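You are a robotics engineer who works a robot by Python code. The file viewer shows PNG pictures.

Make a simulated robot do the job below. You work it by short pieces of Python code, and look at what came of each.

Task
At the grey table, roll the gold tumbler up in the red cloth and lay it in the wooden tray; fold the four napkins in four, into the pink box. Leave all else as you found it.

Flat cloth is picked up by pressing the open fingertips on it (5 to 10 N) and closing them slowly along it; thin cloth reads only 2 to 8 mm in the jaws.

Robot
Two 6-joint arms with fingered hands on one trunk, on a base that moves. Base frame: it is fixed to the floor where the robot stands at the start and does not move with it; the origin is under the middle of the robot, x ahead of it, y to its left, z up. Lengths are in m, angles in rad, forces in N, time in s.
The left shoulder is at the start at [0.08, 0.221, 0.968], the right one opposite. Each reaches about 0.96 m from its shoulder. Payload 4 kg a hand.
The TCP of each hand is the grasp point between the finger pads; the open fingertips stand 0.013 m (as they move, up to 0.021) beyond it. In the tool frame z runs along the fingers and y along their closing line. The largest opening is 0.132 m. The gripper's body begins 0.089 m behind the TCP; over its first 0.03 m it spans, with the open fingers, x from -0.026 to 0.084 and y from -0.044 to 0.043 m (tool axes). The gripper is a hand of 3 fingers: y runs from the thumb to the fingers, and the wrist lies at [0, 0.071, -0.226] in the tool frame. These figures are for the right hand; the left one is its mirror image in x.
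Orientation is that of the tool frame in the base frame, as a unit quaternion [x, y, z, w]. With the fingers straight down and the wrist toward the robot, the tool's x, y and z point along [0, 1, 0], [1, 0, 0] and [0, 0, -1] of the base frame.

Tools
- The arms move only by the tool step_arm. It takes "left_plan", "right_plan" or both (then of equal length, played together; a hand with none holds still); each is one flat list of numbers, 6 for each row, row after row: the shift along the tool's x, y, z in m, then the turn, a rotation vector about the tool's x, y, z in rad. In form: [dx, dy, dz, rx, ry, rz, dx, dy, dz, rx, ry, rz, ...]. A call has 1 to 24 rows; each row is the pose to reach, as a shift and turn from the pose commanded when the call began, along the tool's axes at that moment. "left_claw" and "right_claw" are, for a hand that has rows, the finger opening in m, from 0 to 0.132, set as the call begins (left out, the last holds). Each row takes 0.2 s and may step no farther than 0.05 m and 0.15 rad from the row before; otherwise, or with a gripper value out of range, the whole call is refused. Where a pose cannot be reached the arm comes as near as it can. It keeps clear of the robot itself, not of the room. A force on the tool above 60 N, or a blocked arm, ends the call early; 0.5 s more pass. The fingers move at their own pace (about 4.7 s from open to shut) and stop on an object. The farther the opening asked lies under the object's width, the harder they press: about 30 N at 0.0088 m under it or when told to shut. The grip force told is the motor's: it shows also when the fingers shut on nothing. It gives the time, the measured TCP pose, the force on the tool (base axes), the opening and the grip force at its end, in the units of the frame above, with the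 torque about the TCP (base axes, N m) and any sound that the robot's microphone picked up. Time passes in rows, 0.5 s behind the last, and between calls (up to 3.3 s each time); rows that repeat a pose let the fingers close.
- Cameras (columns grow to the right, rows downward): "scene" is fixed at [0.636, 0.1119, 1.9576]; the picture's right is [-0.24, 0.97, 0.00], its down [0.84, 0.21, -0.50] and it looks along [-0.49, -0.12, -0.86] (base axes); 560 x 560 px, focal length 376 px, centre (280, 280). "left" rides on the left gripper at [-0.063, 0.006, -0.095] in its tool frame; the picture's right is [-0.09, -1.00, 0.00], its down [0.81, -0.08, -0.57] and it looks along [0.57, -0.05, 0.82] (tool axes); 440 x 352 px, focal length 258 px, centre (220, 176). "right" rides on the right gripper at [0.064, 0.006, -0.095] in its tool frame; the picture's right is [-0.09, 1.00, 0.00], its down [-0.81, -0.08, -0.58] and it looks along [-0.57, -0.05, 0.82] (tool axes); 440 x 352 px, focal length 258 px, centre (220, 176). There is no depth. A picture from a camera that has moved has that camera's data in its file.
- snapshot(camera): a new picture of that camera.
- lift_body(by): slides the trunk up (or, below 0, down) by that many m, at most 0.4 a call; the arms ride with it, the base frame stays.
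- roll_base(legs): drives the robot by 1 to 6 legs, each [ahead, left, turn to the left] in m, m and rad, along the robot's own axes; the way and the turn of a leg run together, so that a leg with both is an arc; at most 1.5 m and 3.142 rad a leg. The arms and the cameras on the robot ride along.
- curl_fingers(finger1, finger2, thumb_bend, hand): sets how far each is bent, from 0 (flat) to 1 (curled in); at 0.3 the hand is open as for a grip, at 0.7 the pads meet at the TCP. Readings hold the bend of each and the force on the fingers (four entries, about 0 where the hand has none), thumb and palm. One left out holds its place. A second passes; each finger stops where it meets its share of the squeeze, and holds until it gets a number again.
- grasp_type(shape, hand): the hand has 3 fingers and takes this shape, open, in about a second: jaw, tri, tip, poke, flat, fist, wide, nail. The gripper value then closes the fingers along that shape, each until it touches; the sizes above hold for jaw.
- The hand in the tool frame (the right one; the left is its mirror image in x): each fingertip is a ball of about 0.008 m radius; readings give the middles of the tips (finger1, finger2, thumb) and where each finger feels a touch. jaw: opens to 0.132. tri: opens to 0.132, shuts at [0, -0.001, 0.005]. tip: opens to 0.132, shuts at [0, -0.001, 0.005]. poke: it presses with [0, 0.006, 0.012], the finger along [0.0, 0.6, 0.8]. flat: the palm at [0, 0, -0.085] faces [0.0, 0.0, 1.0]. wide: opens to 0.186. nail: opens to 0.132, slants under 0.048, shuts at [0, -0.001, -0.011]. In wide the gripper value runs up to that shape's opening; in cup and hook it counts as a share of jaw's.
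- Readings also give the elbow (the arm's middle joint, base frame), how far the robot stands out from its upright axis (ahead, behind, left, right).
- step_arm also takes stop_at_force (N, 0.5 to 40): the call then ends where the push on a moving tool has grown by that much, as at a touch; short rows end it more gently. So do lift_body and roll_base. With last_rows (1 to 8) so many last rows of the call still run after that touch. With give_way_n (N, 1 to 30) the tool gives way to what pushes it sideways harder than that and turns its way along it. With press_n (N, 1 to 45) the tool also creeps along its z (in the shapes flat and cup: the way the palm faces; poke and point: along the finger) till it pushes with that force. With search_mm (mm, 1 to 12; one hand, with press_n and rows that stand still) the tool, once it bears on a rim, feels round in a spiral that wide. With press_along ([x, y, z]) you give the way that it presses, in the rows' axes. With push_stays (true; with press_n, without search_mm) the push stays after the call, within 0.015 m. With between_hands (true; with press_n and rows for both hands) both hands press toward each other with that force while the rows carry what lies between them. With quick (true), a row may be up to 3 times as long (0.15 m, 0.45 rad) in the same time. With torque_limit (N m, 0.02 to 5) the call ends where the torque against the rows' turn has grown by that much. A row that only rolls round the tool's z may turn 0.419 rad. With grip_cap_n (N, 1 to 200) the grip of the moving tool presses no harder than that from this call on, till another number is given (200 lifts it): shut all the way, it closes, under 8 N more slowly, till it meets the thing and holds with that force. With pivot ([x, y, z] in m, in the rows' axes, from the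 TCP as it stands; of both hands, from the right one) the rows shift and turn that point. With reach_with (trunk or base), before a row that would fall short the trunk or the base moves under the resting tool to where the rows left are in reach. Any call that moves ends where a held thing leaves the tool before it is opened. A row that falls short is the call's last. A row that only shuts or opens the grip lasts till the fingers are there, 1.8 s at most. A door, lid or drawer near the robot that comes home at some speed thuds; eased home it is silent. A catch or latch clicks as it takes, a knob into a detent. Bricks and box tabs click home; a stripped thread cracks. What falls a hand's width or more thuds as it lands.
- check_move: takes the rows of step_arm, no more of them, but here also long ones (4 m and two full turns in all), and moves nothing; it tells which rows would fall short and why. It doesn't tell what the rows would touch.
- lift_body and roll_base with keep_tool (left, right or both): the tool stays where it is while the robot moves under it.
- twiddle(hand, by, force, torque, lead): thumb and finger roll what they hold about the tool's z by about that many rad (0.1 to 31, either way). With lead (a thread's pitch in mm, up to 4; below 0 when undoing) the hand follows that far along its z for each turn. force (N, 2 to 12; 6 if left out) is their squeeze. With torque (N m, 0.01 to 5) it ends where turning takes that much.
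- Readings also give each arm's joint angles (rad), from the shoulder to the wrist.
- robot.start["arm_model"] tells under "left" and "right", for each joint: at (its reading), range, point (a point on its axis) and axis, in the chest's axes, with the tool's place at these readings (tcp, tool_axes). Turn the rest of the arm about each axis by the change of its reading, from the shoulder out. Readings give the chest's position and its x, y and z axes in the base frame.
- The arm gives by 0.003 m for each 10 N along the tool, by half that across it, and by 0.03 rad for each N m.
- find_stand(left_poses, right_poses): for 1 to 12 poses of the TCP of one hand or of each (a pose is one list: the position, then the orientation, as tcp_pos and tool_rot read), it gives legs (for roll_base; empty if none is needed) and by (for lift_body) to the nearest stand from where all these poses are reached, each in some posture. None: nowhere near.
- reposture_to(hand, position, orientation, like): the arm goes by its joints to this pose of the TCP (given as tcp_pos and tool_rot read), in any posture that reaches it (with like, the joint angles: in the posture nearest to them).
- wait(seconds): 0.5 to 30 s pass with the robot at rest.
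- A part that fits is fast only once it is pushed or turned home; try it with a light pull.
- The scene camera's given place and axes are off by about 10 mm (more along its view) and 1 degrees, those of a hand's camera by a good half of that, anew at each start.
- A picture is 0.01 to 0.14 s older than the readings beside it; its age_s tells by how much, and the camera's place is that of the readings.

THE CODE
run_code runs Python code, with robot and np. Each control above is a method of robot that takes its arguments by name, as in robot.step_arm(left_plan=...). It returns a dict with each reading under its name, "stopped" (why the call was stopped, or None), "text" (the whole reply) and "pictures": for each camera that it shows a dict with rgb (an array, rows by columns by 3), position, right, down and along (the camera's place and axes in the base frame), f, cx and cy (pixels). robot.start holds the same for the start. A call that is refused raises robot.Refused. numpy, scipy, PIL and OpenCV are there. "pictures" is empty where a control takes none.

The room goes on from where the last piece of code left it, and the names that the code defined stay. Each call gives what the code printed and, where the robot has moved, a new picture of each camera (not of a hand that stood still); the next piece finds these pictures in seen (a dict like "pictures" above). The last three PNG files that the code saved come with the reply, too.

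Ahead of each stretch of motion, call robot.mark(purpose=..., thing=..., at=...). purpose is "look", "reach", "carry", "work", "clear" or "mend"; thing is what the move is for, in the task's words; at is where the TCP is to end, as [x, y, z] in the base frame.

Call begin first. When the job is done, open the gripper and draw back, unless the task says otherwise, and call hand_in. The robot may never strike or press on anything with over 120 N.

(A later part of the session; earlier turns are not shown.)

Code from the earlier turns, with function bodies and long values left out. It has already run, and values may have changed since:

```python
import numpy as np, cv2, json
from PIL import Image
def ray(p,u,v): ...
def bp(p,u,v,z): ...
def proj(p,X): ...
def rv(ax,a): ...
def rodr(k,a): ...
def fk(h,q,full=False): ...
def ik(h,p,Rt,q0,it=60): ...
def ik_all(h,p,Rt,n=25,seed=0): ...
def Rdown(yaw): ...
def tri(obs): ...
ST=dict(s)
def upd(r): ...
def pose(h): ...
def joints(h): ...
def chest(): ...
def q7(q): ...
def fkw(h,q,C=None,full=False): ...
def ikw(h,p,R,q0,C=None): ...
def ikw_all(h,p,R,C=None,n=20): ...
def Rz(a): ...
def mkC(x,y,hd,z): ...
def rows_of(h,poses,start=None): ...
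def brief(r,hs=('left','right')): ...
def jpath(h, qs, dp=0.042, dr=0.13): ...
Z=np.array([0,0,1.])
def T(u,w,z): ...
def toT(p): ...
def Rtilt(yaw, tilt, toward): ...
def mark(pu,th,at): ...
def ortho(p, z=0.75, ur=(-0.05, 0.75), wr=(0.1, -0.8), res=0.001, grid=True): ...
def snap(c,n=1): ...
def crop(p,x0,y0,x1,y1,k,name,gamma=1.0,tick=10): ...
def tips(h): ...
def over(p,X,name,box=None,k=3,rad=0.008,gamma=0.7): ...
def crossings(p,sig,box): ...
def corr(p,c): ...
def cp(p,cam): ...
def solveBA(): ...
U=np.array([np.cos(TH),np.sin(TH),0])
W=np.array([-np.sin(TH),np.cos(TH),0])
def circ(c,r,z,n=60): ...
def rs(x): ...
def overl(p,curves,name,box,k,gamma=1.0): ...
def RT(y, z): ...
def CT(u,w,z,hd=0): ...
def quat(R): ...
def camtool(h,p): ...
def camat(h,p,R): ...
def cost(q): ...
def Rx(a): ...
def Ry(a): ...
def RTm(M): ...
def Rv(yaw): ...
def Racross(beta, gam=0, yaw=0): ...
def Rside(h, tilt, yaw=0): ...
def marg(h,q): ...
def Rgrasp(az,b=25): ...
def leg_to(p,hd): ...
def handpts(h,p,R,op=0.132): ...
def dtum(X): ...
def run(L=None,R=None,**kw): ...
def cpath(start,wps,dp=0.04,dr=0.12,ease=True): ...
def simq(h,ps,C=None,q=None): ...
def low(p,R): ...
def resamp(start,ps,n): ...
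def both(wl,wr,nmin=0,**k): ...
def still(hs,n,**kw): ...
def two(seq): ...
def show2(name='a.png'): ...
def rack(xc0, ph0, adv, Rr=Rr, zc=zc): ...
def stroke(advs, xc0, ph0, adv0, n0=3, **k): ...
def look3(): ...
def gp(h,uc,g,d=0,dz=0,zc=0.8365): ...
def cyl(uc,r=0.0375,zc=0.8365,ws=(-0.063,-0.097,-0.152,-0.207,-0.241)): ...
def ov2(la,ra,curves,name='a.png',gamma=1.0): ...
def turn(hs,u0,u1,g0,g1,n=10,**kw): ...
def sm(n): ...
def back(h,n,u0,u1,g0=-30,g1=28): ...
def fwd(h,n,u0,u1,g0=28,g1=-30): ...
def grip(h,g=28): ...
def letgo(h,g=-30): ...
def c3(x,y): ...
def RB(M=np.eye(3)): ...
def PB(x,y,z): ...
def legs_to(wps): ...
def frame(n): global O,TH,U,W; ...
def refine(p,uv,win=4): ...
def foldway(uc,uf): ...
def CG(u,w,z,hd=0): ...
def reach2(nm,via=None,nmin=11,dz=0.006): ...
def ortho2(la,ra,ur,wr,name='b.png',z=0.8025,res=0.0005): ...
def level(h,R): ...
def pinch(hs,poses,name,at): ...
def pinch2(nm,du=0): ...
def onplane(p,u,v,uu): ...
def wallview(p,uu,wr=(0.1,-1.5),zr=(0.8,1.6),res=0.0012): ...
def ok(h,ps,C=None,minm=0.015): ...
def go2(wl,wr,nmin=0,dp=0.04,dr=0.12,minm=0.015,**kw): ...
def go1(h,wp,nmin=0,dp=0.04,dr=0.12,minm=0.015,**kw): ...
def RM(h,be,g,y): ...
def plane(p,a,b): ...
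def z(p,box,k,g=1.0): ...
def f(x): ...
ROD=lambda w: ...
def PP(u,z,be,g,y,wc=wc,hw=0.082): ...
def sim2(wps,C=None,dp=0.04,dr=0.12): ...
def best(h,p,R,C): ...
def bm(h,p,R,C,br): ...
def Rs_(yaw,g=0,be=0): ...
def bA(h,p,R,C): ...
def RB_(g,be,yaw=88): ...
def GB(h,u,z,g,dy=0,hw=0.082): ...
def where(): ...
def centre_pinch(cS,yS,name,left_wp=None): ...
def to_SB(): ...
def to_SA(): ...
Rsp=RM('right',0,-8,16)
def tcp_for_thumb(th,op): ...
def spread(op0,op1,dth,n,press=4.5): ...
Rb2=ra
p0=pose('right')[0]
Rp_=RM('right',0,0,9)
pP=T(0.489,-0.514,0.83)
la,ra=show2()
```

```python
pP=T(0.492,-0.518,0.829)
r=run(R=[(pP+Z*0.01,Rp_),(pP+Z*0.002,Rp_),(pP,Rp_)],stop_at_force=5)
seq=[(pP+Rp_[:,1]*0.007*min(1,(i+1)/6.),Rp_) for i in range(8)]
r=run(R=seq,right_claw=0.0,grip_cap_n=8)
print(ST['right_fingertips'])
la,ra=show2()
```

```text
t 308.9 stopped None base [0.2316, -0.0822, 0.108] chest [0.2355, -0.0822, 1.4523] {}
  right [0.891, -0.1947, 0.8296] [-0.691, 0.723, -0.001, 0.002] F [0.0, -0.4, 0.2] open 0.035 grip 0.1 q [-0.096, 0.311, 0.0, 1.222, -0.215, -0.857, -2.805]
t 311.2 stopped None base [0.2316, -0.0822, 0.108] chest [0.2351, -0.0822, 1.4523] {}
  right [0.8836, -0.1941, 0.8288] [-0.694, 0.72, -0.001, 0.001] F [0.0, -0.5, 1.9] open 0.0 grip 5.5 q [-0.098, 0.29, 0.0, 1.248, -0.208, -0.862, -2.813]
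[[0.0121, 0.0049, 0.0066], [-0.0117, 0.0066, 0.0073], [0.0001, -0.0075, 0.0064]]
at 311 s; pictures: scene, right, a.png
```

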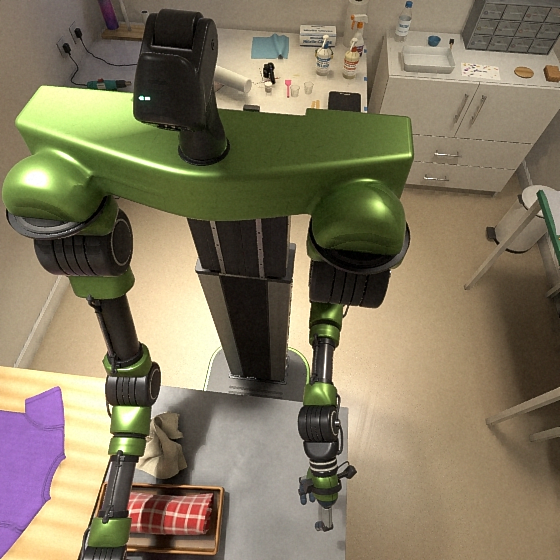

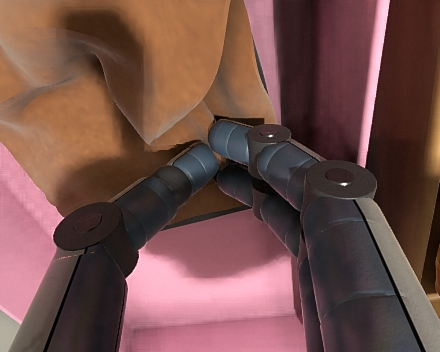

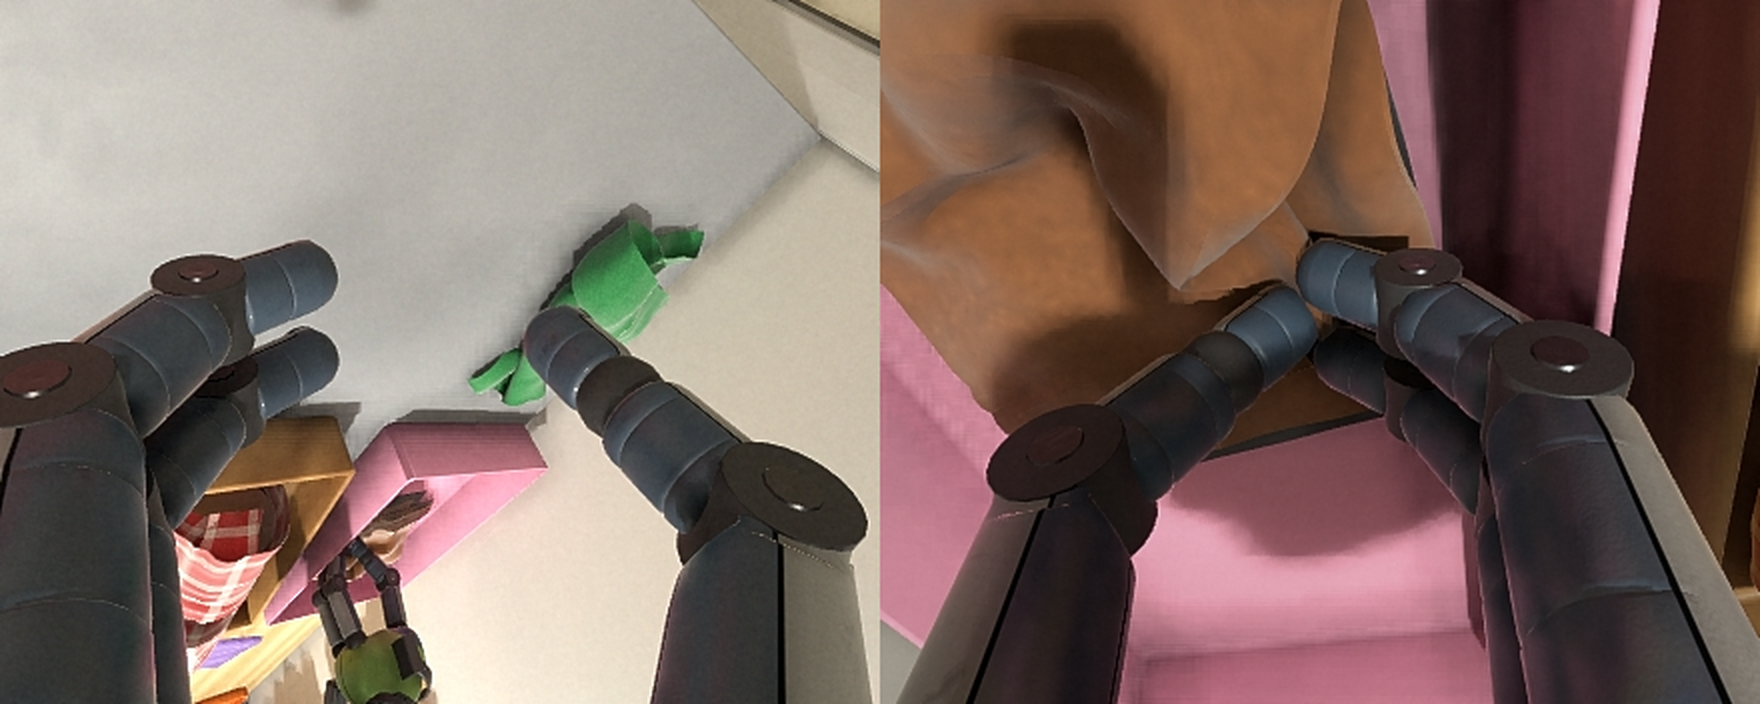

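```python
p1=pose('right')[0]
seq=[(p1+Z*dz+U*du+W*dw,Rp_) for dz,du,dw in[(0.001,0,0),(0.003,0,0.001),(0.007,-0.002,0.004),(0.011,-0.006,0.012),(0.013,-0.010,0.021),(0.013,-0.013,0.028)]]
r=run(R=seq,right_claw=0.0,grip_cap_n=10)
print(ST['right_fingertips'])
la,ra=show2()
```

```text
t 313.2 stopped None base [0.2316, -0.0822, 0.108] chest [0.2353, -0.0821, 1.4523] {}
  right [0.8676, -0.1676, 0.8415] [-0.691, 0.723, -0.001, 0.001] F [0.0, -0.7, -0.2] open 0.0 grip 10.0 q [-0.162, 0.258, 0.0, 1.33, -0.255, -0.929, -2.74]
[[0.0121, 0.0049, 0.0066], [-0.0123, 0.0069, 0.0062], [0.0001, -0.0037, 0.0053]]
at 313 s; pictures: scene, right, a.png
```

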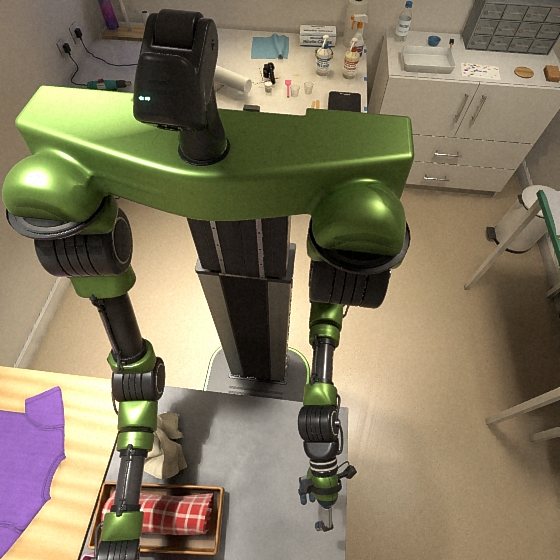

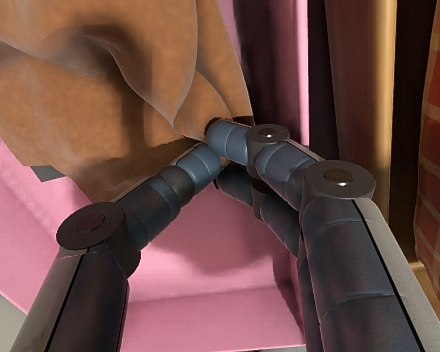

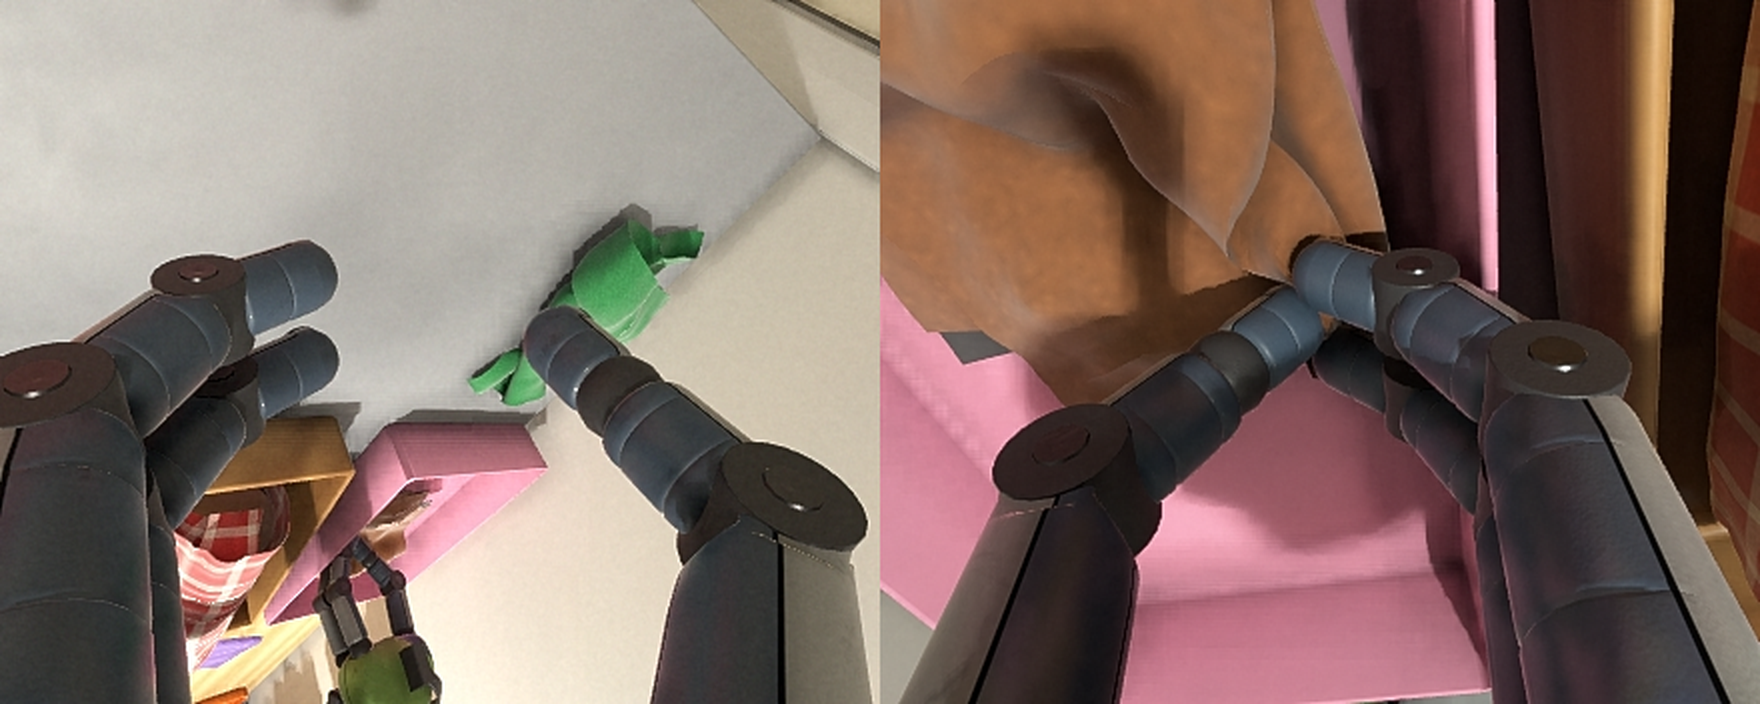

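```python
Image.fromarray(ortho(ra,0.82,(0.42,0.64),(-0.42,-0.64),0.00025)).save('b.png')
print(toT(tips('right')).round(4))
crop(la,150,230,240,305,12,'c.png',gamma=0.7)
```

```text
[[ 0.4655 -0.4998  0.8349]
 [ 0.4675 -0.4754  0.8353]
 [ 0.4759 -0.4893  0.8362]]
at 313 s; pictures: b.png, c.png
```

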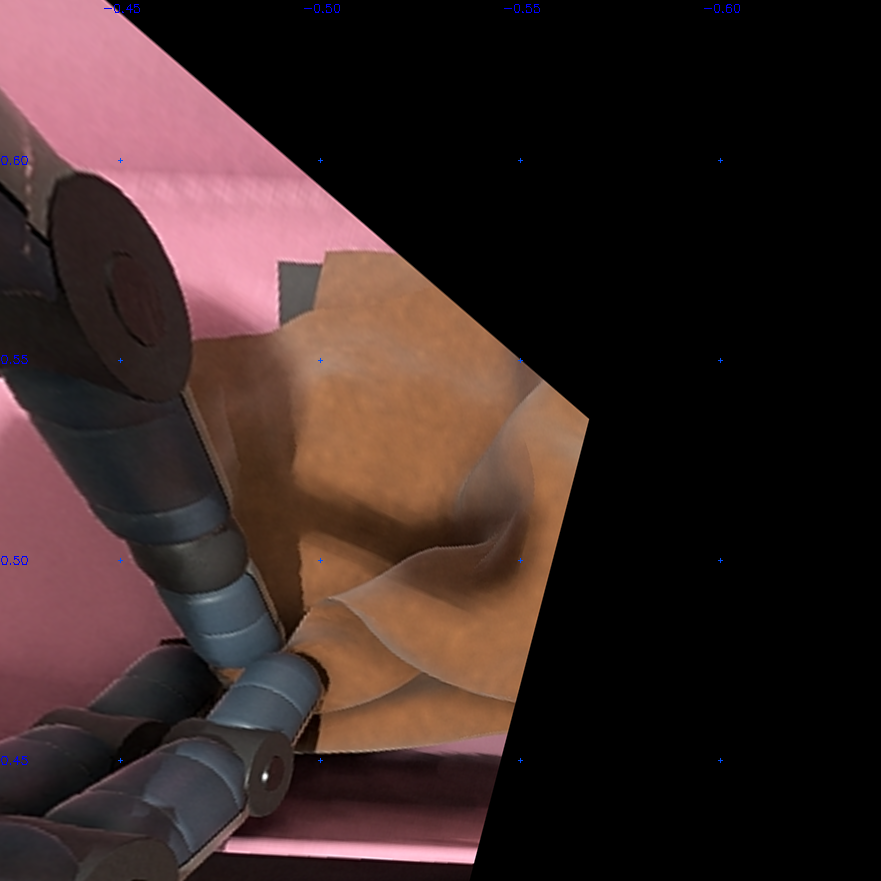

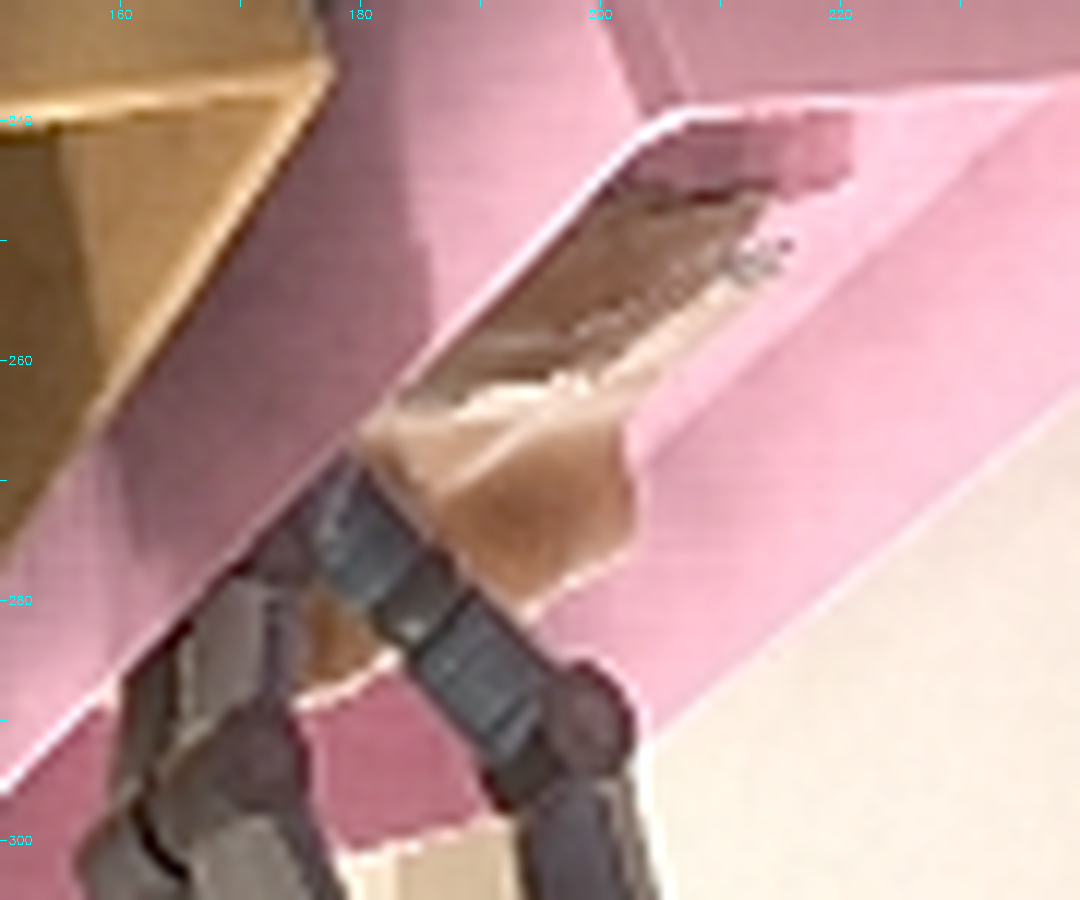

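```python
p1=pose('right')[0]
Rq=RM('right',0,-8,9)
seq=[(p1+Z*dz+U*du+W*dw,R) for dz,du,dw,R in[(0.0,-0.001,0.003,RM('right',0,-4,9)),(0.0,-0.001,0.004,Rq),(0.003,0,0.004,Rq),(0.01,0.002,0.004,Rq),(0.025,0.006,0.0,Rq)]]
seq+=cpath(seq[-1],[(T(0.50,-0.52,0.93),RM('right',4,0,20))])
assert ok('right',seq)
r=run(R=seq,right_claw=0.02)
la,ra=show2()
Image.fromarray(ortho(ra,0.82,(0.42,0.64),(-0.42,-0.64),0.00025)).save('b.png')
```

```text
right n 8 err 0.0000 margin 0.19 maxdq 0.08 qend [-0.14  0.37  1.42 -0.38 -1.2  -2.65]
t 315.3 stopped None base [0.2316, -0.0822, 0.108] chest [0.2357, -0.0821, 1.4523] {}
  right [0.8985, -0.1956, 0.9297] [-0.619, 0.784, -0.021, -0.03] F [-0.3, -0.5, 0.1] open 0.0213 grip 0.1 q [-0.143, 0.367, 0.0, 1.431, -0.384, -1.21, -2.651]
at 315 s; pictures: scene, right, a.png, b.png
```

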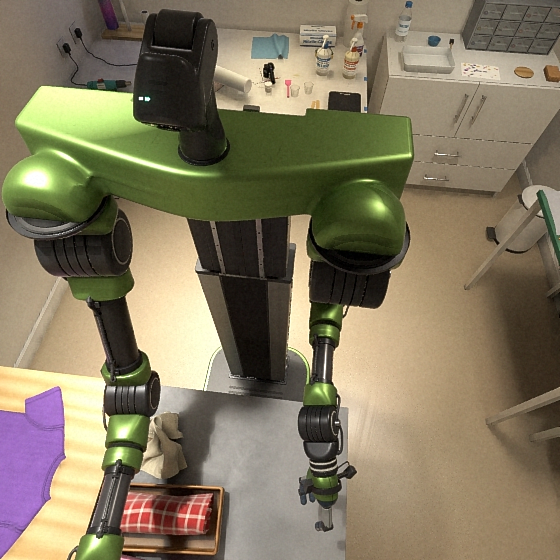

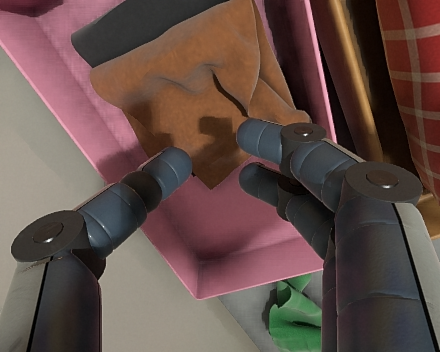

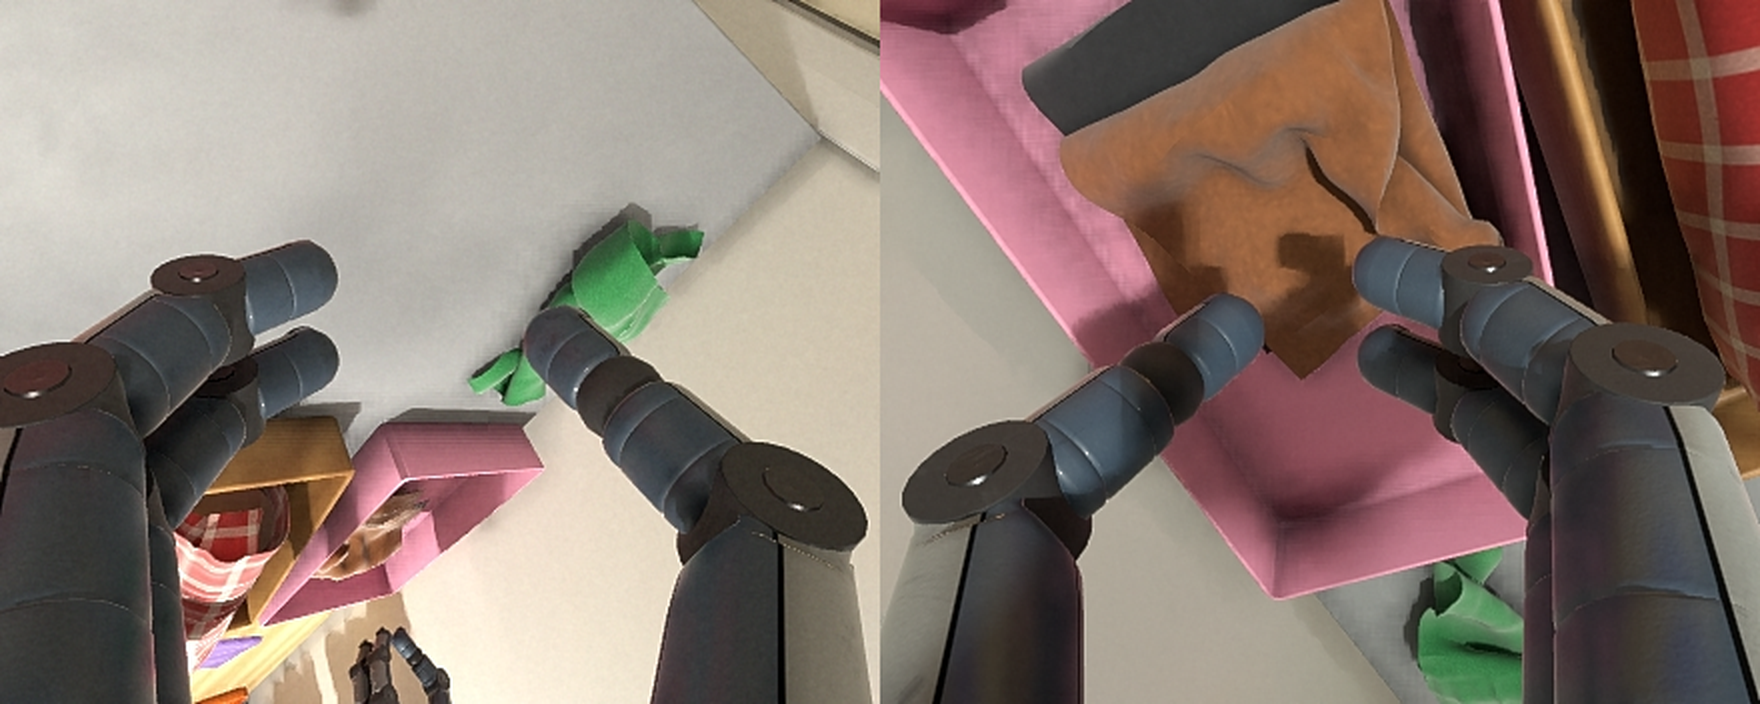

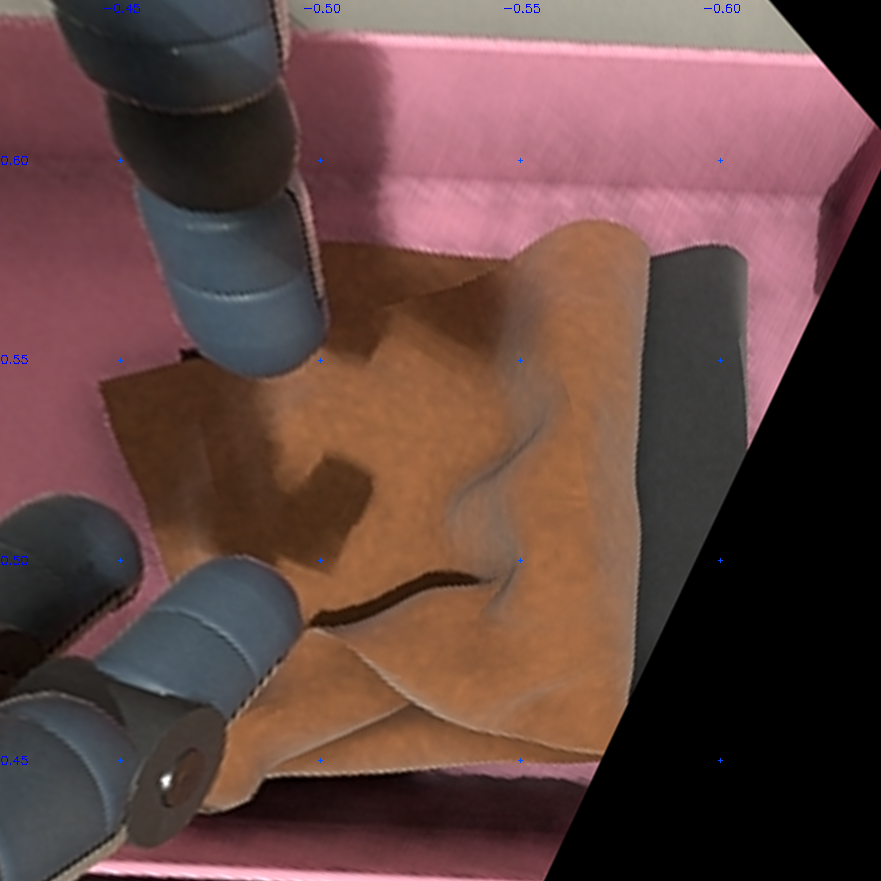

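```python
Rt=RB_(0,9,102)
def tcp_thumb(th,op,R): return th-R@np.array([0,-(op/2+0.009),0.0042])
thT=T(0.513,-0.453,0.813)
mark('mend','brown napkin',tcp_thumb(thT,0.03,Rt))
r=go1('right',[(T(0.505,-0.47,0.915),RTm(Rv(135))),(tcp_thumb(thT+Z*0.055,0.03,Rt),Rt),(tcp_thumb(thT+Z*0.03,0.03,Rt),Rt)],dr=0.14,right_claw=0.03)
print(toT(tips('right')).round(4))
la,ra=show2()
Image.fromarray(ortho(ra,0.807,(0.42,0.64),(-0.38,-0.60),0.00025)).save('b.png')
```

```text
right n 9 err 0.0000 margin 0.49 maxdq 0.18 qend [-0.27  0.62  0.8  -0.55 -1.45 -1.43]
t 317.8 stopped None base [0.2316, -0.0822, 0.108] chest [0.2358, -0.0817, 1.4523] {}
  right [0.8963, -0.1049, 0.8509] [-0.161, 0.984, 0.079, 0.004] F [-0.1, -1.0, -0.1] open 0.0305 grip 0.1 q [-0.274, 0.614, 0.0, 0.827, -0.548, -1.463, -1.431]
[[ 0.4911 -0.4095  0.8496]
 [ 0.5148 -0.4039  0.8499]
 [ 0.5135 -0.4529  0.8432]]
at 318 s; pictures: scene, right, a.png, b.png
```

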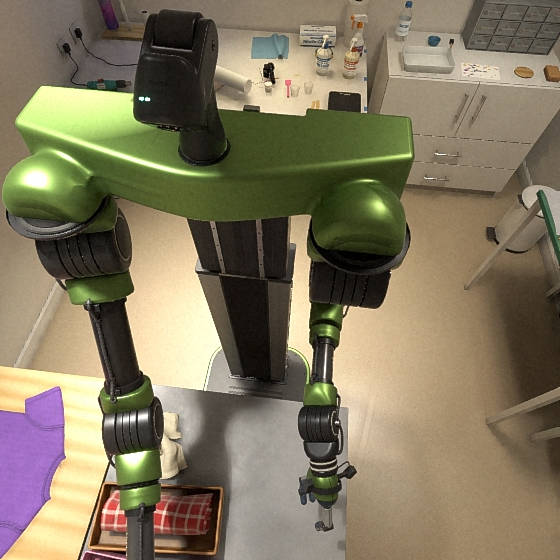

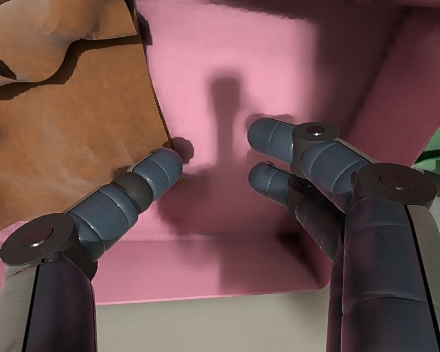

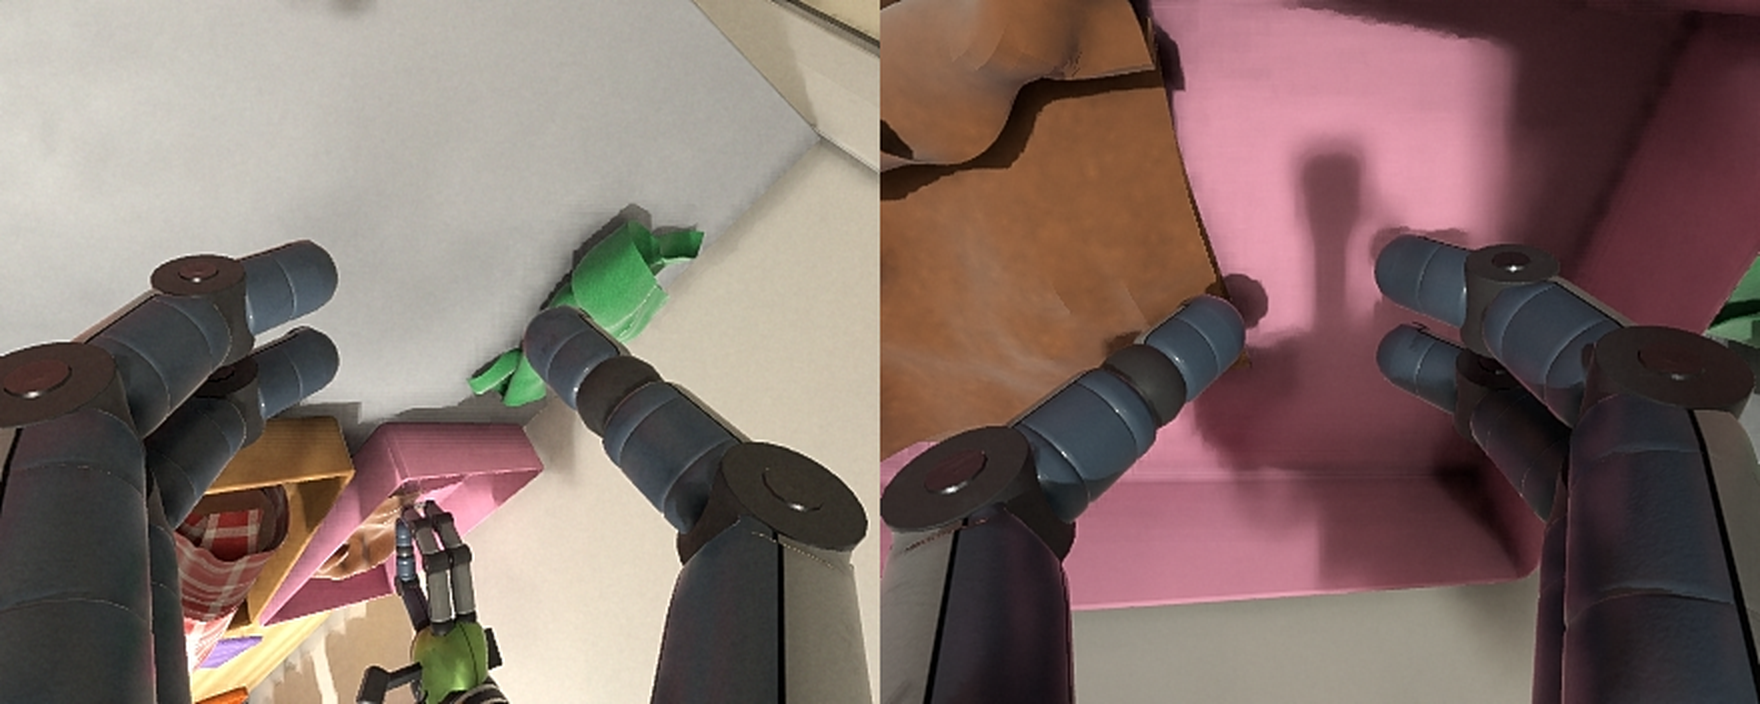

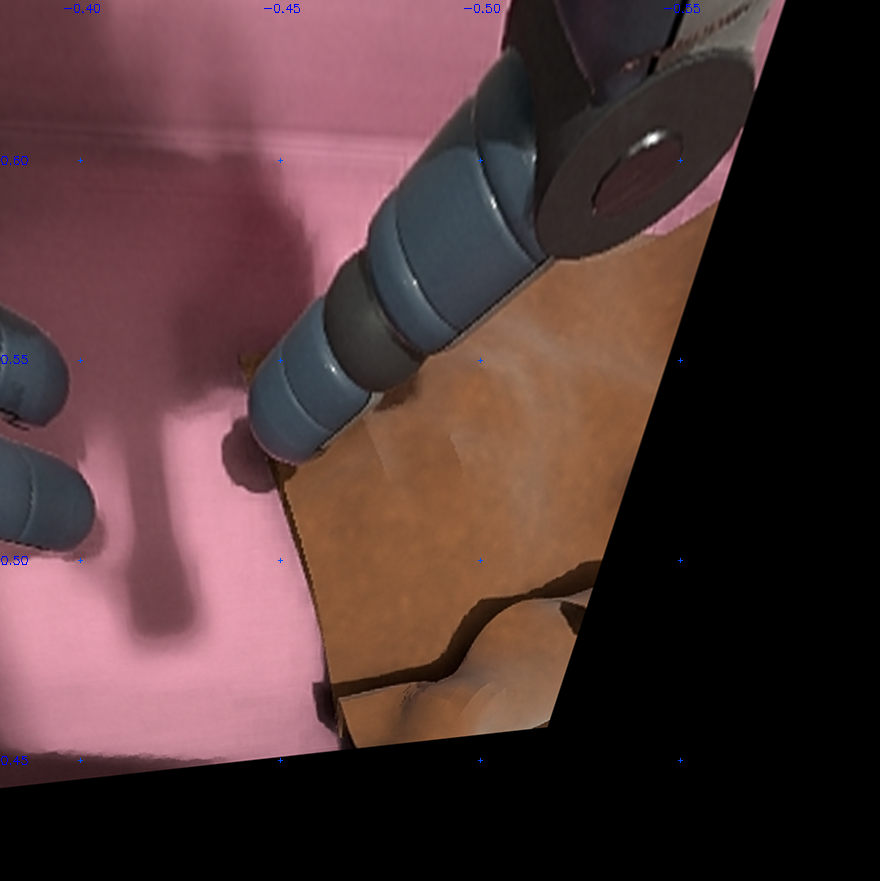

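```python
thT=T(0.522,-0.4555,0.8135)
pT=tcp_thumb(thT,0.016,Rt)
r=run(R=[(pT+Z*0.02,Rt),(pT+Z*0.01,Rt),(pT+Z*0.003,Rt),(pT,Rt)],right_claw=0.016,stop_at_force=5)
r=still(['right'],3,press_n=3.5)
print(toT(tips('right')).round(4),ST.get('right_touch'))
p1=pose('right')[0]
seq=[(p1+(W*0.042+U*0.008)*s,Rt) for s in(0.08,0.25,0.45,0.65,0.85,1.0)]
r=run(R=seq,press_n=3.5)
print(toT(tips('right')).round(4),ST.get('right_touch'))
la,ra=show2()
Image.fromarray(ortho(ra,0.807,(0.42,0.64),(-0.36,-0.58),0.00025)).save('b.png')
```

```text
t 319.8 stopped None base [0.2316, -0.0823, 0.108] chest [0.2356, -0.0818, 1.4523] {}
  right [0.9089, -0.1138, 0.8215] [-0.161, 0.984, 0.078, 0.004] F [-0.6, -1.8, 2.2] open 0.0171 grip 0.1 q [-0.251, 0.716, 0.0, 0.553, -0.567, -1.306, -1.356]
t 320.7 stopped None base [0.2316, -0.0823, 0.108] chest [0.2352, -0.0819, 1.4523] {}
  right [0.9089, -0.1139, 0.8218] [-0.161, 0.984, 0.078, 0.005] F [-0.6, -2.4, 5.1] open 0.016 grip 0.1 q [-0.253, 0.716, 0.0, 0.553, -0.569, -1.306, -1.354]
[[ 0.5052 -0.4257  0.8194]
 [ 0.5284 -0.4217  0.82  ]
 [ 0.523  -0.4554  0.8143]] [None, None, [0.0029, -0.0101, 0.0089]]
t 322.6 stopped None base [0.2316, -0.0822, 0.108] chest [0.2361, -0.0816, 1.4523] {}
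  right [0.9103, -0.0814, 0.8234] [-0.161, 0.984, 0.078, 0.004] F [-0.6, -1.5, -0.3] open 0.0171 grip 0.1 q [-0.3, 0.853, 0.0, 0.29, -0.583, -1.227, -1.244]
[[ 0.5103 -0.3936  0.821 ]
 [ 0.5335 -0.3895  0.8215]
 [ 0.5281 -0.4233  0.8159]] [None, None, [0.0029, -0.0101, 0.0089]]
at 323 s; pictures: scene, right, a.png, b.png
```

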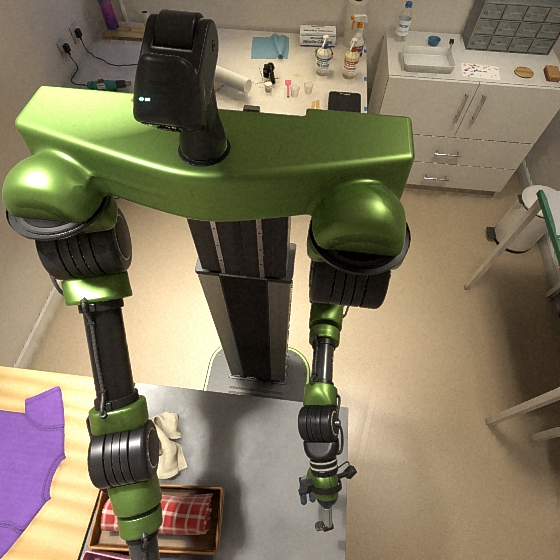

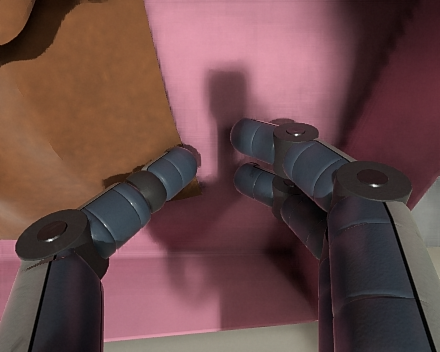

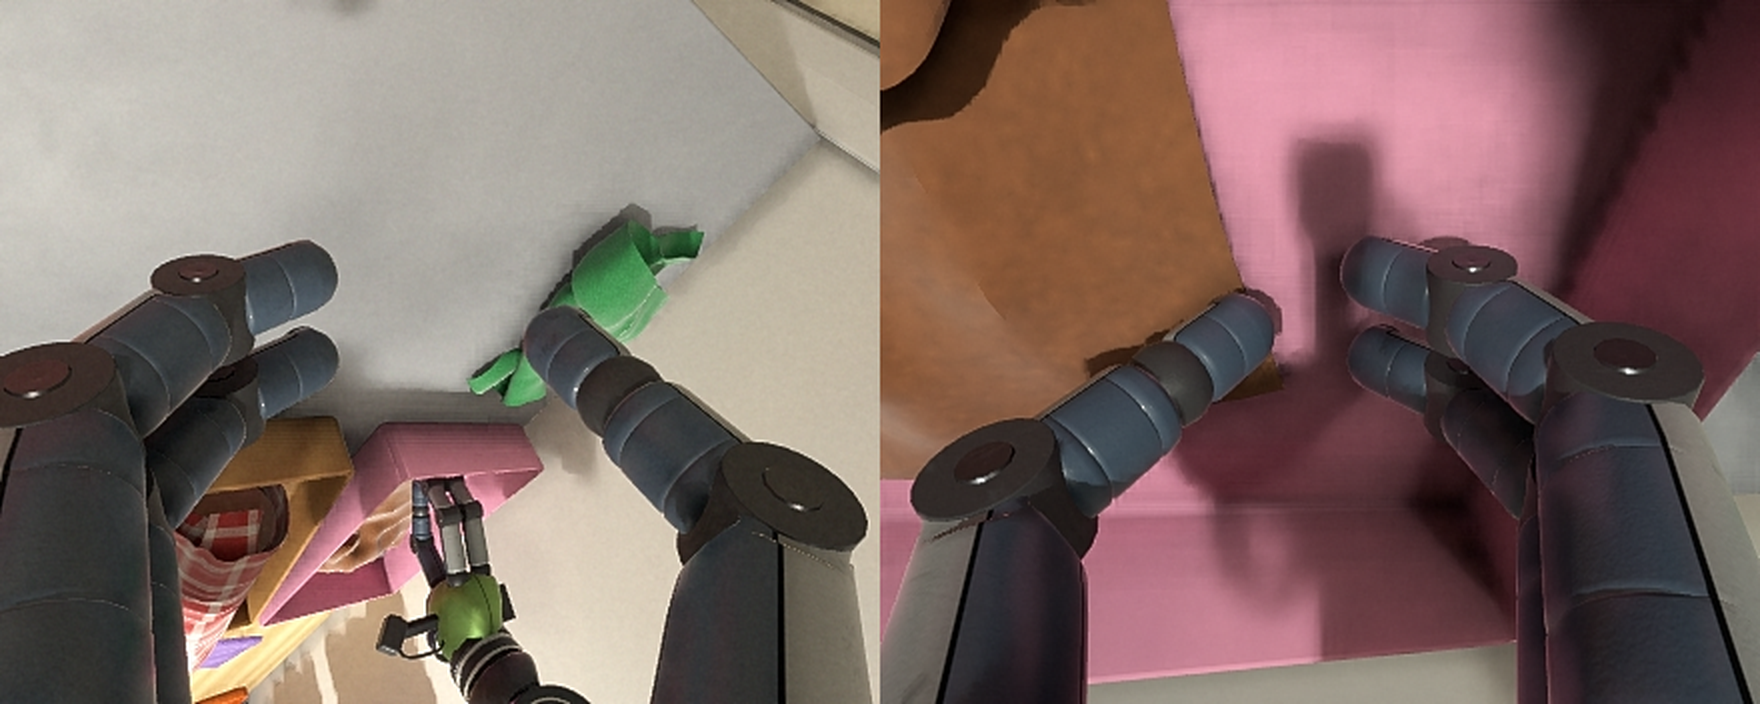

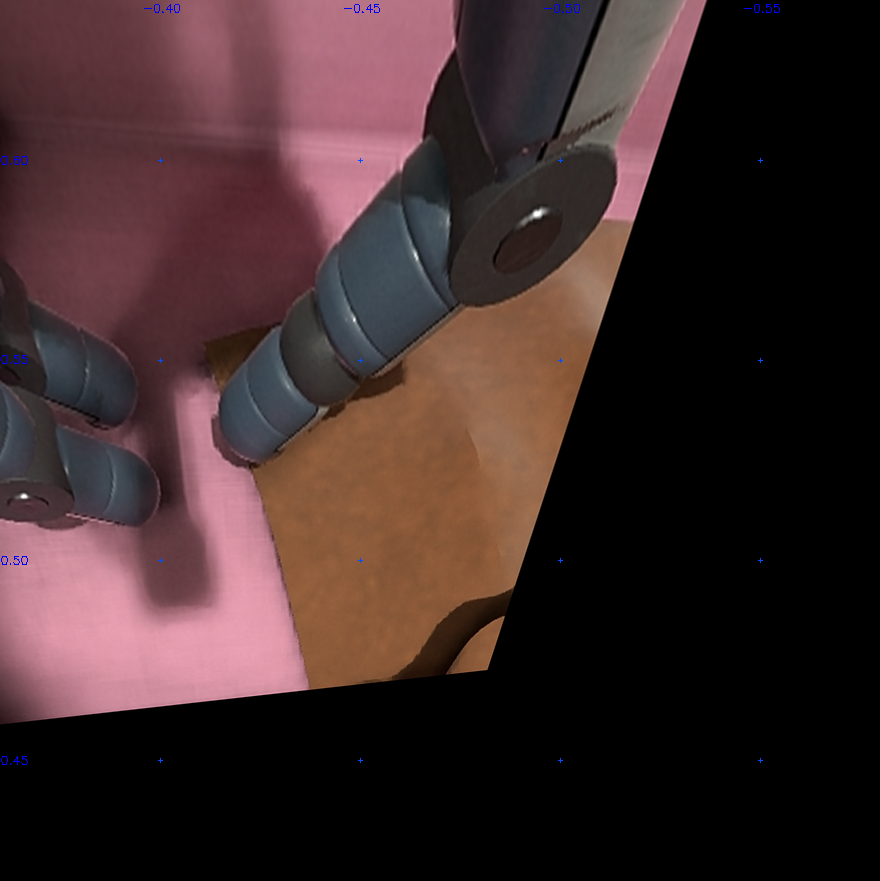

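```python
def TH_(u,w,z,op=0.016,R=Rt): return (tcp_thumb(T(u,w,z),op,R),R)
seq=[TH_(0.524,-0.426,0.823),TH_(0.508,-0.44,0.826),TH_(0.495,-0.451,0.823),TH_(0.494,-0.452,0.816),TH_(0.494,-0.452,0.8133),TH_(0.494,-0.452,0.8130),
     TH_(0.495,-0.446,0.8130),TH_(0.497,-0.438,0.8130),TH_(0.499,-0.430,0.8130),TH_(0.500,-0.425,0.8130),TH_(0.500,-0.425,0.8135),TH_(0.499,-0.427,0.826)]
assert ok('right',seq)
r=run(R=seq)
Rl=RB_(0,1.5,102)
r=go1('right',[TH_(0.495,-0.452,0.832,0.034,Rl)],nmin=4,right_claw=0.034)
print(toT(tips('right')).round(4))
la,ra=show2()
Image.fromarray(ortho(ra,0.807,(0.42,0.64),(-0.36,-0.58),0.00025)).save('b.png')
```

```text
right n 12 err 0.0000 margin 0.42 maxdq 0.26 qend [-0.31  0.62  0.76 -0.55 -1.43 -1.37]
t 323.5 stopped None base [0.2316, -0.0822, 0.108] chest [0.236, -0.0817, 1.4513] {}
  right [0.9094, -0.0834, 0.8274] [-0.16, 0.984, 0.078, 0.0] F [-0.1, -0.9, -0.5] open 0.0171 grip 0.0 q [-0.298, 0.983, 0.0, 0.031, -0.611, -1.126, -1.175]
right n 4 err 0.6748 margin 0.00 maxdq 4.18 qend [-0.32  1.19  0.03 -0.83 -1.21  3.  ]
Traceback (most recent call last):
  File "code139", line 7, in <module>
    r=go1('right',[TH_(0.495,-0.452,0.832,0.034,Rl)],nmin=4,right_claw=0.034)
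  File "code74", line 15, in go1
    if not ok(h,a,minm=minm): raise Exception('not reachable')
                              ^^^^^^^^^^^^^^^^^^^^^^^^^^^^^^^^
Exception: not reachable
at 324 s; pictures: scene, right
```

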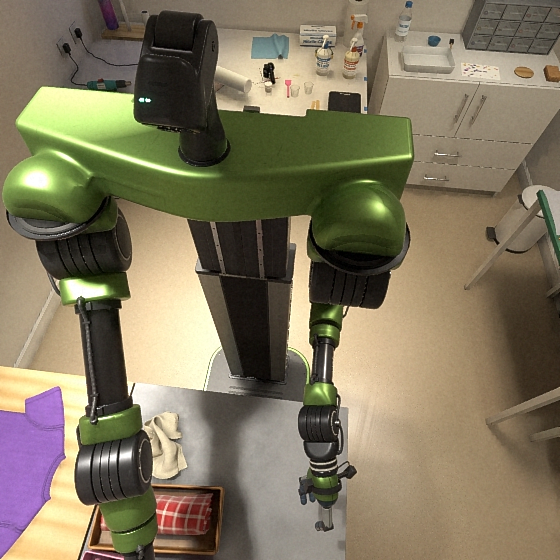

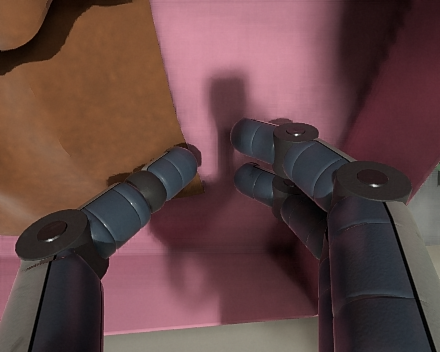

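```python
print(r['text'][:1500])
print(toT(pose('right')[0]))
print(robot.check_move(right_plan=rows_of('right',[(pose('right')[0]-U*0.02+Z*0.005,Rt)]))['text'][:800])
```

```text
time: 323.5
left_tcp_pos: [0.6289, 0.1987, 0.9397]
left_tool_rot: [0.843, -0.477, 0.218, -0.117]
left_force: [1.0, 0.3, 0.1]
left_wrist_torque: [-0.1, 0.15, 0.01]
left_opening: 0.0442
left_grasp_force: 0.1
left_shape: jaw
left_bend: [0.57, 0.57, 0.57]
left_finger forces: [0.1, 0.0, 0.1, 0.0, 0.0, 0.0]
left_fingertips: [[-0.0117, 0.0301, 0.0047], [0.0116, 0.0296, 0.0054], [-0.0005, -0.0318, 0.0036]]
left_joint angles: [-0.009, -0.557, 0.0, 2.229, -0.443, -0.581, -2.37]
left_elbow: [0.123, 0.129, 1.113]
right_tcp_pos: [0.9094, -0.0834, 0.8274]
right_tool_rot: [-0.16, 0.984, 0.078, 0.0]
right_force: [-0.1, -0.9, -0.5]
right_wrist_torque: [0.11, -0.04, 0.02]
right_opening: 0.0171
right_grasp_force: 0.0
right_shape: tip
right_bend: [0.65, 0.65, 0.65]
right_finger forces: [0.0, 0.1, 0.0, 0.1, 0.0, 0.1]
right_fingertips: [[0.0111, 0.0164, 0.0046], [-0.0124, 0.0156, 0.0047], [0.0, -0.0167, 0.005]]
right_joint angles: [-0.298, 0.983, 0.0, 0.031, -0.611, -1.126, -1.175]
right_elbow: [0.643, -0.16, 1.275]
right hand out of reach, approached as far as the arm can: row 2 (row 2: joint 3 at its end (1 is at the shoulder); short by 0.023 m and 0.0 rad)
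right joints allow a turn about the tool's z of: [0.0, 0.0]
trunk travel left (down, up): [-0.705, 0.135]
robot x, y, heading: [0.2316, -0.0822, 0.108]
stands out: [0.72, 0.29, 0.32, 0.31]
chest position: [0.236, -0.0817, 1.4513]
chest axes: [[0.9937, 0.1116, -0.002], [-0.1116, 0.9937, -0.0004], [0.0019, 0.0006, 1.0]]
[ 0.5235 -0.4098  0.8274]
right hand would fall short: row 1 (row 1: joint 3 at its end (1 is at the shoulder); short by 0.02 m and 0.017 rad; another posture of the arm reaches the last pose; with reach_with the robot looks for a place from which the rows are in reach)
right fingertips at the last pose, as now bent (base frame): [[0.873, -0.074, 0.83], [0.895, -0.066, 0.831], [0.894, -0.101, 0.827]]
at 324 s; pictures: scene
```

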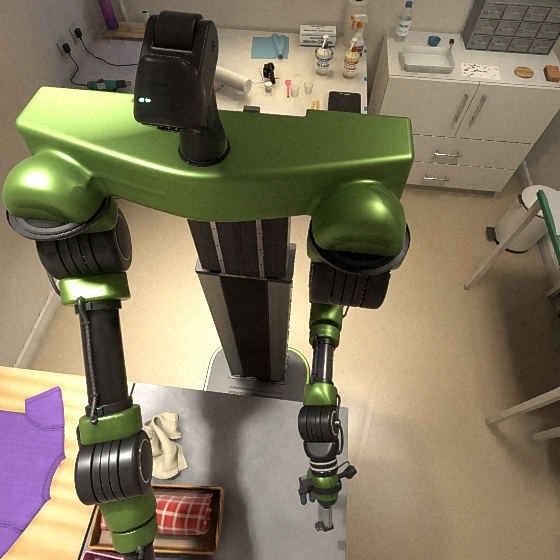

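```python
q0=joints('right')
for tz in(0.86,0.875):
    tp,tR=TH_(0.497,-0.445,tz)
    q1,e=ikw('right',tp,tR,np.array([-0.3,0.55,1.0,-0.55,-1.5,-1.4]),None); print(q1.round(3),e)
    for s in np.linspace(0,1,9):
        p,R=fkw('right',q0+(q1-q0)*s)[:2]; print('  ',toT(p).round(4))
```

```text
[-0.281  0.552  0.977 -0.545 -1.545 -1.472] 1.0714621752349518e-07
   [ 0.5217 -0.4105  0.8288]
   [ 0.526  -0.4122  0.8293]
   [ 0.528  -0.4141  0.831 ]
   [ 0.5278 -0.4163  0.834 ]
   [ 0.5253 -0.4185  0.8382]
   [ 0.5206 -0.421   0.8437]
   [ 0.5137 -0.4236  0.8502]
   [ 0.5046 -0.4263  0.8579]
   [ 0.4934 -0.4292  0.8667]
[-0.281  0.545  1.033 -0.545 -1.587 -1.497] 9.568003812082345e-08
   [ 0.5217 -0.4105  0.8288]
   [ 0.5271 -0.4122  0.8308]
   [ 0.5299 -0.4141  0.8341]
   [ 0.5302 -0.4162  0.8389]
   [ 0.5278 -0.4185  0.8451]
   [ 0.523  -0.421   0.8525]
   [ 0.5156 -0.4236  0.8611]
   [ 0.5057 -0.4263  0.8709]
   [ 0.4934 -0.4292  0.8817]
at 324 s; pictures: none, as the robot has not moved
```

```python
tp,tR=TH_(0.497,-0.447,0.845)
q1,e=ikw('right',tp,tR,np.array([-0.3,0.55,1.0,-0.55,-1.5,-1.4]),None)
print(min(toT(fkw('right',q0+(q1-q0)*s)[0])[2] for s in np.linspace(0,1,20)))
r=upd(robot.reposture_to(hand='right',position=[float(x) for x in tp],orientation=quat(tR),like=q7(q1))); brief(r,['right'])
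la,ra=show2()
Image.fromarray(ortho(ra,0.807,(0.42,0.64),(-0.36,-0.58),0.00025)).save('b.png')
```

```text
0.8277061387062792
t 325.6 stopped None base [0.2316, -0.0822, 0.108] chest [0.2357, -0.0819, 1.4521] {}
  right [0.8818, -0.1082, 0.8521] [-0.16, 0.984, 0.077, 0.003] F [-0.1, -1.2, -0.9] open 0.0171 grip 0.1 q [-0.279, 0.555, 0.0, 0.932, -0.548, -1.508, -1.45]
at 326 s; pictures: scene, right, a.png, b.png
```

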